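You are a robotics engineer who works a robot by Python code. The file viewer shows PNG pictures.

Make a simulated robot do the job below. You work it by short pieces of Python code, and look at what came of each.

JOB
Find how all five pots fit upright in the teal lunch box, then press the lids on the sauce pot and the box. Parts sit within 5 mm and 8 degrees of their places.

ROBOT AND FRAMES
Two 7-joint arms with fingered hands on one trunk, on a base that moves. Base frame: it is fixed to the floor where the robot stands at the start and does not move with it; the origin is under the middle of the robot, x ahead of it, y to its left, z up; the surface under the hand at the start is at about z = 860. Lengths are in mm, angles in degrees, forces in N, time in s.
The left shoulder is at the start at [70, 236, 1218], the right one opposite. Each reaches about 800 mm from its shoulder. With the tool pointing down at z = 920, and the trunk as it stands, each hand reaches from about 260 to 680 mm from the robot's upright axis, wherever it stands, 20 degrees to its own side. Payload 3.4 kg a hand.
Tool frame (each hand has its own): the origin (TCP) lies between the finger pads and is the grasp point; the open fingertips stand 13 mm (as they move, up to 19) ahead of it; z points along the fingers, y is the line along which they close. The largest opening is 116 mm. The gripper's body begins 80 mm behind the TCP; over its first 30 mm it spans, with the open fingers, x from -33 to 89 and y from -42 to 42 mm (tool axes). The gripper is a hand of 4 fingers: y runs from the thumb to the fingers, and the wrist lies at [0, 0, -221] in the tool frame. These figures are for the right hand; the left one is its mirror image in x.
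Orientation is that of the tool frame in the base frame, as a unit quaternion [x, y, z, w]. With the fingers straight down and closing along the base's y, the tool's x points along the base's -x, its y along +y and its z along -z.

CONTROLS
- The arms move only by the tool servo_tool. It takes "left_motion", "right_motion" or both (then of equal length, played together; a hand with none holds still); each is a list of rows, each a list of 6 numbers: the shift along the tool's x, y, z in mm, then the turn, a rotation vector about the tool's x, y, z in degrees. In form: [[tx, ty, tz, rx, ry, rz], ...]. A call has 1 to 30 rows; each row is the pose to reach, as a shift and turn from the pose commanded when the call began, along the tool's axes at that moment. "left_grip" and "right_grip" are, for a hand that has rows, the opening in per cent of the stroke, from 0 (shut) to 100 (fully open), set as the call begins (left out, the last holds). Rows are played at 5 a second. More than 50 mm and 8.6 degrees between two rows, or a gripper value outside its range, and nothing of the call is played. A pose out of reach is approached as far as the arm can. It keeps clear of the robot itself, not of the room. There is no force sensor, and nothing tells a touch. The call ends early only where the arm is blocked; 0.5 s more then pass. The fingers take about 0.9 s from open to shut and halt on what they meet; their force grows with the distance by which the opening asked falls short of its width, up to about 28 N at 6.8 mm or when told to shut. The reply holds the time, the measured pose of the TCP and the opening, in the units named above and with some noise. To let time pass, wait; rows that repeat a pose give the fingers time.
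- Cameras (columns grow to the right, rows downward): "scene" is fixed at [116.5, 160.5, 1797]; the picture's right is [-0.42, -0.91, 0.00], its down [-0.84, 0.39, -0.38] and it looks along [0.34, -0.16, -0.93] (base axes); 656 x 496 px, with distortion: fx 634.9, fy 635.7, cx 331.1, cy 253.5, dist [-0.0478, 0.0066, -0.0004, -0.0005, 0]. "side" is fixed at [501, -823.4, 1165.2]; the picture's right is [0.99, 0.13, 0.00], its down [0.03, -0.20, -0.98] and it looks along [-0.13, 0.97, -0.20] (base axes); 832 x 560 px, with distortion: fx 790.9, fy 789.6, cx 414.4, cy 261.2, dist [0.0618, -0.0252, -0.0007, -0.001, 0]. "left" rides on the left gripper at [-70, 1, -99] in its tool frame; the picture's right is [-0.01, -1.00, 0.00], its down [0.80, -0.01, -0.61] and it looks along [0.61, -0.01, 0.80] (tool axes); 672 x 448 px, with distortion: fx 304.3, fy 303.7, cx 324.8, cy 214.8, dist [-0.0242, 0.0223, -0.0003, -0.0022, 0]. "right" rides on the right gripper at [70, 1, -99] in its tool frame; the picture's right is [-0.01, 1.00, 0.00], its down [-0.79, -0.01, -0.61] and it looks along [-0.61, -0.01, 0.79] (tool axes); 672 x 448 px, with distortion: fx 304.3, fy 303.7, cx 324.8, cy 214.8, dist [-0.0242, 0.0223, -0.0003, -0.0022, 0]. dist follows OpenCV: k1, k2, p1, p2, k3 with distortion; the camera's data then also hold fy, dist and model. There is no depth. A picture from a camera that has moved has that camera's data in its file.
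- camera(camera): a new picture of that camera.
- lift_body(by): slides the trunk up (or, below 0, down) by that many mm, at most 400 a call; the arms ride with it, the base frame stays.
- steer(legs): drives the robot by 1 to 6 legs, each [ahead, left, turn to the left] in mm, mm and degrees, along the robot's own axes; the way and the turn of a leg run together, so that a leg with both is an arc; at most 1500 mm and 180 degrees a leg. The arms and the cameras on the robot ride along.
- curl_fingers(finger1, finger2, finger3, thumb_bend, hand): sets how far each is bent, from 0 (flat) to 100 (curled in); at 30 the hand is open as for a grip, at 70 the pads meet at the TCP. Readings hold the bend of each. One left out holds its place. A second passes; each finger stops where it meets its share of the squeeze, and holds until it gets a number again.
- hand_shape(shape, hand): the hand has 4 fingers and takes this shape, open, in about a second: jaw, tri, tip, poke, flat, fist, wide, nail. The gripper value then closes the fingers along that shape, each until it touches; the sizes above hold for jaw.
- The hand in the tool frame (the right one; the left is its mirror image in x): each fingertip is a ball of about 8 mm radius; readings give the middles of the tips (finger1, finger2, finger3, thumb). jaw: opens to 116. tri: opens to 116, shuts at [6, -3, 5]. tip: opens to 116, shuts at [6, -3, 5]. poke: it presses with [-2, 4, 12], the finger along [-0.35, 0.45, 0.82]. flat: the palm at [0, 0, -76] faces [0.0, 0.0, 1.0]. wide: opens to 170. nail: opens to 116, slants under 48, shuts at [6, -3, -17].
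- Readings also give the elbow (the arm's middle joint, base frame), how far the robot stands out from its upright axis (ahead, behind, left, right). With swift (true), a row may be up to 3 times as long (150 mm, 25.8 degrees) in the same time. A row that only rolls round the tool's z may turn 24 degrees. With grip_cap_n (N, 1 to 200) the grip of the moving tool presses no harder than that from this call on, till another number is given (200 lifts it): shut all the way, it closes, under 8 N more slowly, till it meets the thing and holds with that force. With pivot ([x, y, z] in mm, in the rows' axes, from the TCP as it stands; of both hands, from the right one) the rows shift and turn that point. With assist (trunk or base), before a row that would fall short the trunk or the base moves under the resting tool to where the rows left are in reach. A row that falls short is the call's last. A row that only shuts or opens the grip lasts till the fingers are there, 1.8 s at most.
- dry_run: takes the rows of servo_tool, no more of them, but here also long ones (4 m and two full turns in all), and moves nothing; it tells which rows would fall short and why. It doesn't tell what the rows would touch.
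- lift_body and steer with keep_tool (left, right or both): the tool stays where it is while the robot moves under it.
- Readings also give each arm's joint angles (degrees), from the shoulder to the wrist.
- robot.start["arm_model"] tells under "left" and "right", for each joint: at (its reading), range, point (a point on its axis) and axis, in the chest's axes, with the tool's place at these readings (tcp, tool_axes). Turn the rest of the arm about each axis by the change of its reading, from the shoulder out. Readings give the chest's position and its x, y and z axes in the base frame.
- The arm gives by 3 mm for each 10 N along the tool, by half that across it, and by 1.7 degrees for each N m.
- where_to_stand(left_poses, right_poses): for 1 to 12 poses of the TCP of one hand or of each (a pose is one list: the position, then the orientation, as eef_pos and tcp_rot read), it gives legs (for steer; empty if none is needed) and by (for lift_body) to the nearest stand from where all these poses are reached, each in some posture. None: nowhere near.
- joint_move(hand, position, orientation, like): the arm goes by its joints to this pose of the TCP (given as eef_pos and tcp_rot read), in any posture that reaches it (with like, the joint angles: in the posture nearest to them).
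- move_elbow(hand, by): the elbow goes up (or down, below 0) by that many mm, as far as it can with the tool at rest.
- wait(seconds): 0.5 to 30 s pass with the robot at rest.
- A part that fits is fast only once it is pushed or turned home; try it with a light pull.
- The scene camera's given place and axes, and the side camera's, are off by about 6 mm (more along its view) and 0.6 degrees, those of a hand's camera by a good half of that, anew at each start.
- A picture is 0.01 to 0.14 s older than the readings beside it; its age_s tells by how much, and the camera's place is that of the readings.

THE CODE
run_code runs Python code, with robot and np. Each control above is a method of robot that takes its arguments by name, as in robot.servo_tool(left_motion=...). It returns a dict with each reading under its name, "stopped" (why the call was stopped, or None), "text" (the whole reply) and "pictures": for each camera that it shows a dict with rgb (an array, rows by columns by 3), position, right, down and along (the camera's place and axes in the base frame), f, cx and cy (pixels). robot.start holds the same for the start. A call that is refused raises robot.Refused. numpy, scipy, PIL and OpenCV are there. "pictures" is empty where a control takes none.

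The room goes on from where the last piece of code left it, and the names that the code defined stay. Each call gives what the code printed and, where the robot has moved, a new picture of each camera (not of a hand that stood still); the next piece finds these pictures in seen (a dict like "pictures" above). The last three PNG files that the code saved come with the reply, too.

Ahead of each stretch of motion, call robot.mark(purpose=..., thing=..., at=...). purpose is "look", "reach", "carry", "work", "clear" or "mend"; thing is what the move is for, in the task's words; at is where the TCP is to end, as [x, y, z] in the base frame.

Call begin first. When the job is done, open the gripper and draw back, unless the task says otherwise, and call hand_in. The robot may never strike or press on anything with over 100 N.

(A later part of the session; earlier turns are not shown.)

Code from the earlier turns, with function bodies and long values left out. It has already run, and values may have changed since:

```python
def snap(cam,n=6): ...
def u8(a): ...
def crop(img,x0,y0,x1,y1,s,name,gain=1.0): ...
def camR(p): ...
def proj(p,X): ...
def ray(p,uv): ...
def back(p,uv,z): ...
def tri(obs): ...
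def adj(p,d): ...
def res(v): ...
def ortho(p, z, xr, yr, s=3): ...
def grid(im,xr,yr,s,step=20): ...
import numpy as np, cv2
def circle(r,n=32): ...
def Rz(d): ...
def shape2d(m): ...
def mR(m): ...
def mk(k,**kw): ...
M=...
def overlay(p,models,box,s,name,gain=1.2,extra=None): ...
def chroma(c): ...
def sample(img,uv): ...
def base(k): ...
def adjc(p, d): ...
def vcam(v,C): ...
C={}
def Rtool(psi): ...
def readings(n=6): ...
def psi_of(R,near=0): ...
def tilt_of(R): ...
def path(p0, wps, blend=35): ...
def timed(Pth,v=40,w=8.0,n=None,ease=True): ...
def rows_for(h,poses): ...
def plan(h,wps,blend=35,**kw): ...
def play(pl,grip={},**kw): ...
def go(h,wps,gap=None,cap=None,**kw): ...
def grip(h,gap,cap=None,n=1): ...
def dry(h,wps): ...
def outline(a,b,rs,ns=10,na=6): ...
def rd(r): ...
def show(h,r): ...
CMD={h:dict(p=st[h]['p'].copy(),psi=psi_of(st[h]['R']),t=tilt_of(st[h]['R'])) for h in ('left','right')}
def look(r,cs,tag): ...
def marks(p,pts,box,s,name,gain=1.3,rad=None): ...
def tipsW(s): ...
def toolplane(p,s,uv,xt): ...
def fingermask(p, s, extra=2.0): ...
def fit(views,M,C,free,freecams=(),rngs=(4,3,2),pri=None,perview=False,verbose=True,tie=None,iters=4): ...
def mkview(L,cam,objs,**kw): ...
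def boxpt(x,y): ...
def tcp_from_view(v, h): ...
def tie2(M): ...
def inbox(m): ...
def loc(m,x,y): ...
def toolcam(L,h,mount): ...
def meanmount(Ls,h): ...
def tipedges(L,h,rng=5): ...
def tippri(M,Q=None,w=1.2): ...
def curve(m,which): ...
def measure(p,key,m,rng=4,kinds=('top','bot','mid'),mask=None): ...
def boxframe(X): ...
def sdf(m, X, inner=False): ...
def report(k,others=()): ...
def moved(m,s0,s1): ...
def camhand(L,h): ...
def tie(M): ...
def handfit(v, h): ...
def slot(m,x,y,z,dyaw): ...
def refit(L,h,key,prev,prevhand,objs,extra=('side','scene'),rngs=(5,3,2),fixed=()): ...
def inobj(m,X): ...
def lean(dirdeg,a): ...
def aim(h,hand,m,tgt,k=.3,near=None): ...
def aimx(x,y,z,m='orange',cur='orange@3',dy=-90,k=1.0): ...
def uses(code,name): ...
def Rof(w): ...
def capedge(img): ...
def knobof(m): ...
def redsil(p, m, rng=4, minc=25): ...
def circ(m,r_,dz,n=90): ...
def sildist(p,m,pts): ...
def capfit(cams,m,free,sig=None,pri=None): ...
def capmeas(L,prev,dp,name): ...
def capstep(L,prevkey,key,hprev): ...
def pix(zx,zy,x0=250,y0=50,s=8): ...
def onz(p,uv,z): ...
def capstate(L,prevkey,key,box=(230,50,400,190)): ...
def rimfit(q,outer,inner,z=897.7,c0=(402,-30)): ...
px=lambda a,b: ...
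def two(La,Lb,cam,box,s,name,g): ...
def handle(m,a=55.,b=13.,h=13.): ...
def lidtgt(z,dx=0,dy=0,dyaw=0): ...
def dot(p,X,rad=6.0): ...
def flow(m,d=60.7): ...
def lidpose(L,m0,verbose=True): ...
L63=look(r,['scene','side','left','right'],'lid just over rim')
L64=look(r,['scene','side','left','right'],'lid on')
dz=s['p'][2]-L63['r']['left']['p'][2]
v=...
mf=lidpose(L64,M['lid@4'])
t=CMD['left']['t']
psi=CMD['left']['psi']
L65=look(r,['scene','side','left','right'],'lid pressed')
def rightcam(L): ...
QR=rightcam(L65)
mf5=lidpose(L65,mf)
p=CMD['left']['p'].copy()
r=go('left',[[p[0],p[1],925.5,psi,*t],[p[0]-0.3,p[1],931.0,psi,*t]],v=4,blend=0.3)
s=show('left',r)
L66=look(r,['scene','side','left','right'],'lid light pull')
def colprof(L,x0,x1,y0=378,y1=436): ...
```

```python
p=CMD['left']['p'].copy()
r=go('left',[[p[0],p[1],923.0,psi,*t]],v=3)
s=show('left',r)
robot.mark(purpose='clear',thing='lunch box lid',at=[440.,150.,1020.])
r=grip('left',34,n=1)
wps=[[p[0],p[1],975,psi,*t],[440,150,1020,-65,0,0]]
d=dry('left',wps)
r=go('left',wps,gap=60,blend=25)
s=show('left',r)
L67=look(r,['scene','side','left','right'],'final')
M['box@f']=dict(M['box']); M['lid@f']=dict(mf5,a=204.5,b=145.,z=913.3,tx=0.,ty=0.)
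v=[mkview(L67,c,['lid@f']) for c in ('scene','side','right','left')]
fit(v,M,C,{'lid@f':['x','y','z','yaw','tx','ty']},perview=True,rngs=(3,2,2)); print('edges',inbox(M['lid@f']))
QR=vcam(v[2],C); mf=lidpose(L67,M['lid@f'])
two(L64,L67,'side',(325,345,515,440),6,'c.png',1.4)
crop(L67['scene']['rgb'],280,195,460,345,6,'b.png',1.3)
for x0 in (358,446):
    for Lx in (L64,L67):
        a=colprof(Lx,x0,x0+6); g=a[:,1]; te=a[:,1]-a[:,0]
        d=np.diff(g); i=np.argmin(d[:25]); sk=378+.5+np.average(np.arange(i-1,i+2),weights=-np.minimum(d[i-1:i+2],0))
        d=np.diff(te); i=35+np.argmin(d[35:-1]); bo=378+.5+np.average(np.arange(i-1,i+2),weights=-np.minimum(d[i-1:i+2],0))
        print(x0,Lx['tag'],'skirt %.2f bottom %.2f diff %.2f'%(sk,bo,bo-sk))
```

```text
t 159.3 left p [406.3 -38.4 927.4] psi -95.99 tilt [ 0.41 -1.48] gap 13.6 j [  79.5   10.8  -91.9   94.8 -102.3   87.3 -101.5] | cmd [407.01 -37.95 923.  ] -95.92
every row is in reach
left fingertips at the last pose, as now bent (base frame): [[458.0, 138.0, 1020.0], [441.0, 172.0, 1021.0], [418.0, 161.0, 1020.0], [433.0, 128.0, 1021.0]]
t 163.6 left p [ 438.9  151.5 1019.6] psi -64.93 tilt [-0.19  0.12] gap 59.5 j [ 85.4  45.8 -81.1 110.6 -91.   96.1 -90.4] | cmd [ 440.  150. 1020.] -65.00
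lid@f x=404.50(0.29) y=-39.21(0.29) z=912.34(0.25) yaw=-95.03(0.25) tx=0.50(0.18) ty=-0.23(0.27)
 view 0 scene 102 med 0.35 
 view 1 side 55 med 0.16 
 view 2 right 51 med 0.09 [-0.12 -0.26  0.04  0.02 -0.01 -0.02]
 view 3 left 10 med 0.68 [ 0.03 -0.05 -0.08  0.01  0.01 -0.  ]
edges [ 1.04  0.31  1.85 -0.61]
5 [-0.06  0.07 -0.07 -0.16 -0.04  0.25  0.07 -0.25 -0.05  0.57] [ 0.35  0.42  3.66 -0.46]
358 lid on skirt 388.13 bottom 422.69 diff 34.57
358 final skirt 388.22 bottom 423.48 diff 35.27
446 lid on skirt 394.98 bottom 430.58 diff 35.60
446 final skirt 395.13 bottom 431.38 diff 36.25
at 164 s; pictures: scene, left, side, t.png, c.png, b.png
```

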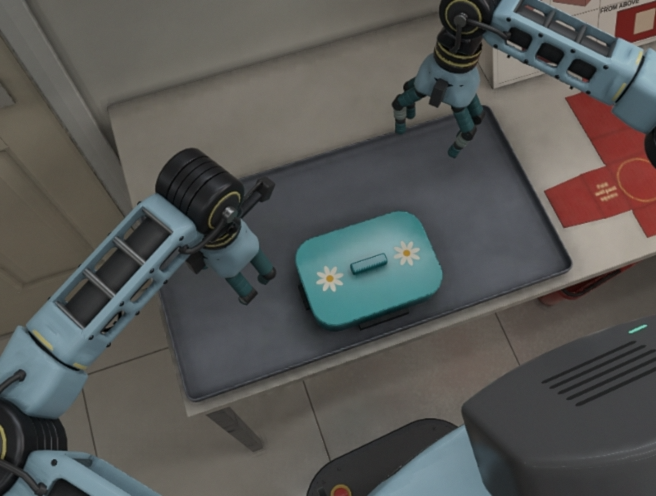

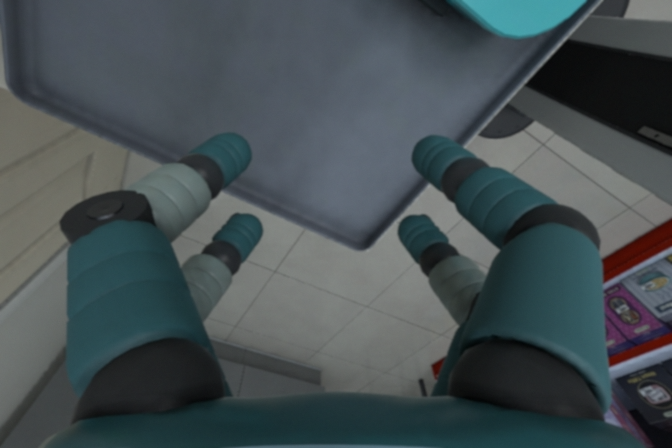

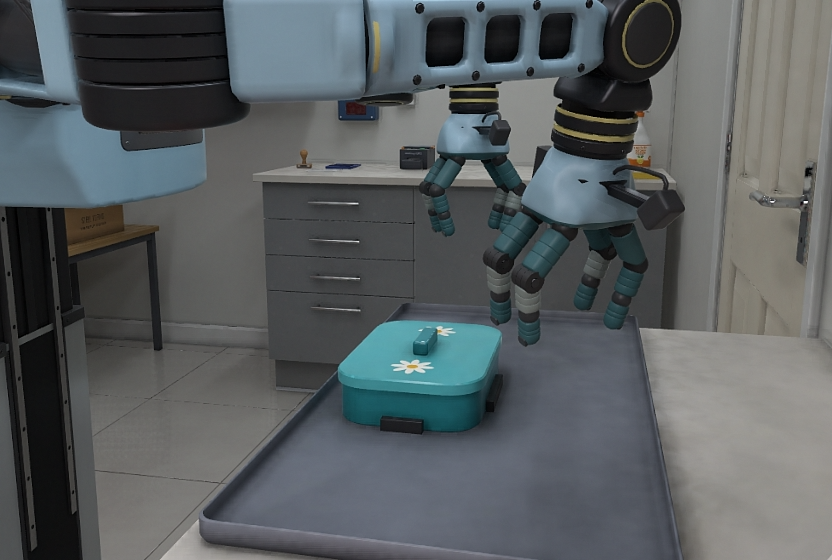

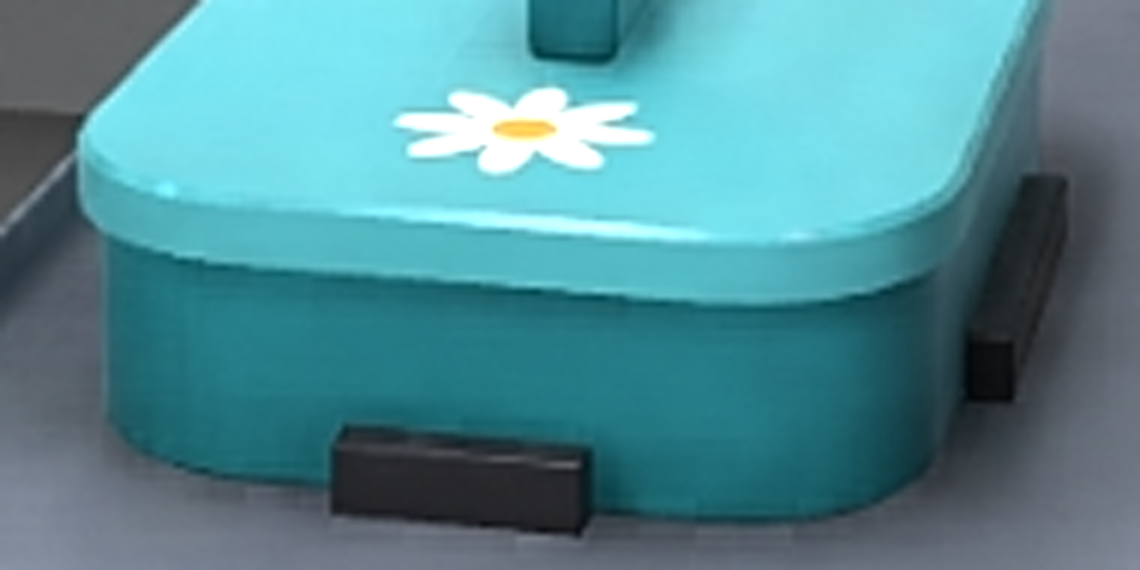

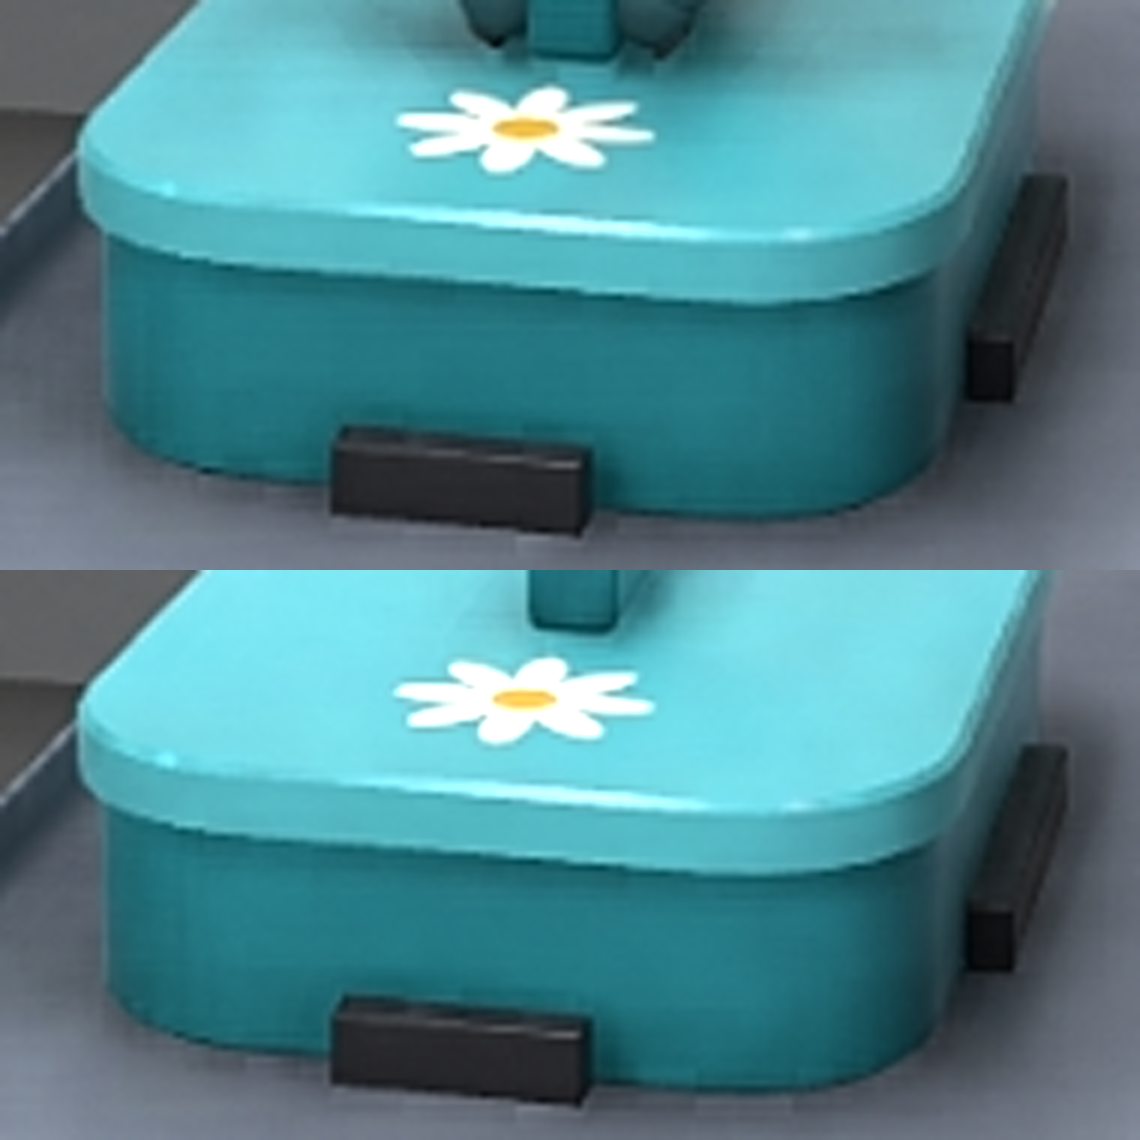

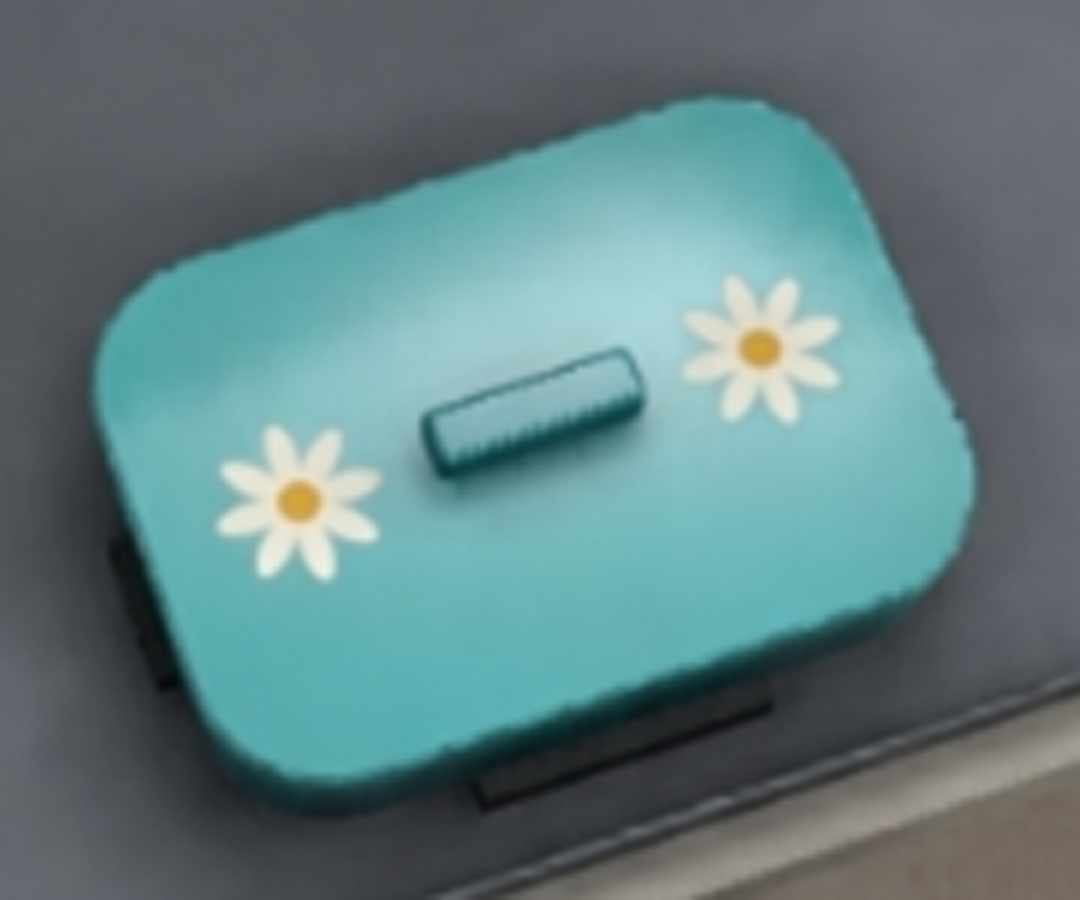

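Request:
hand_in()

```text
Handed in.
```

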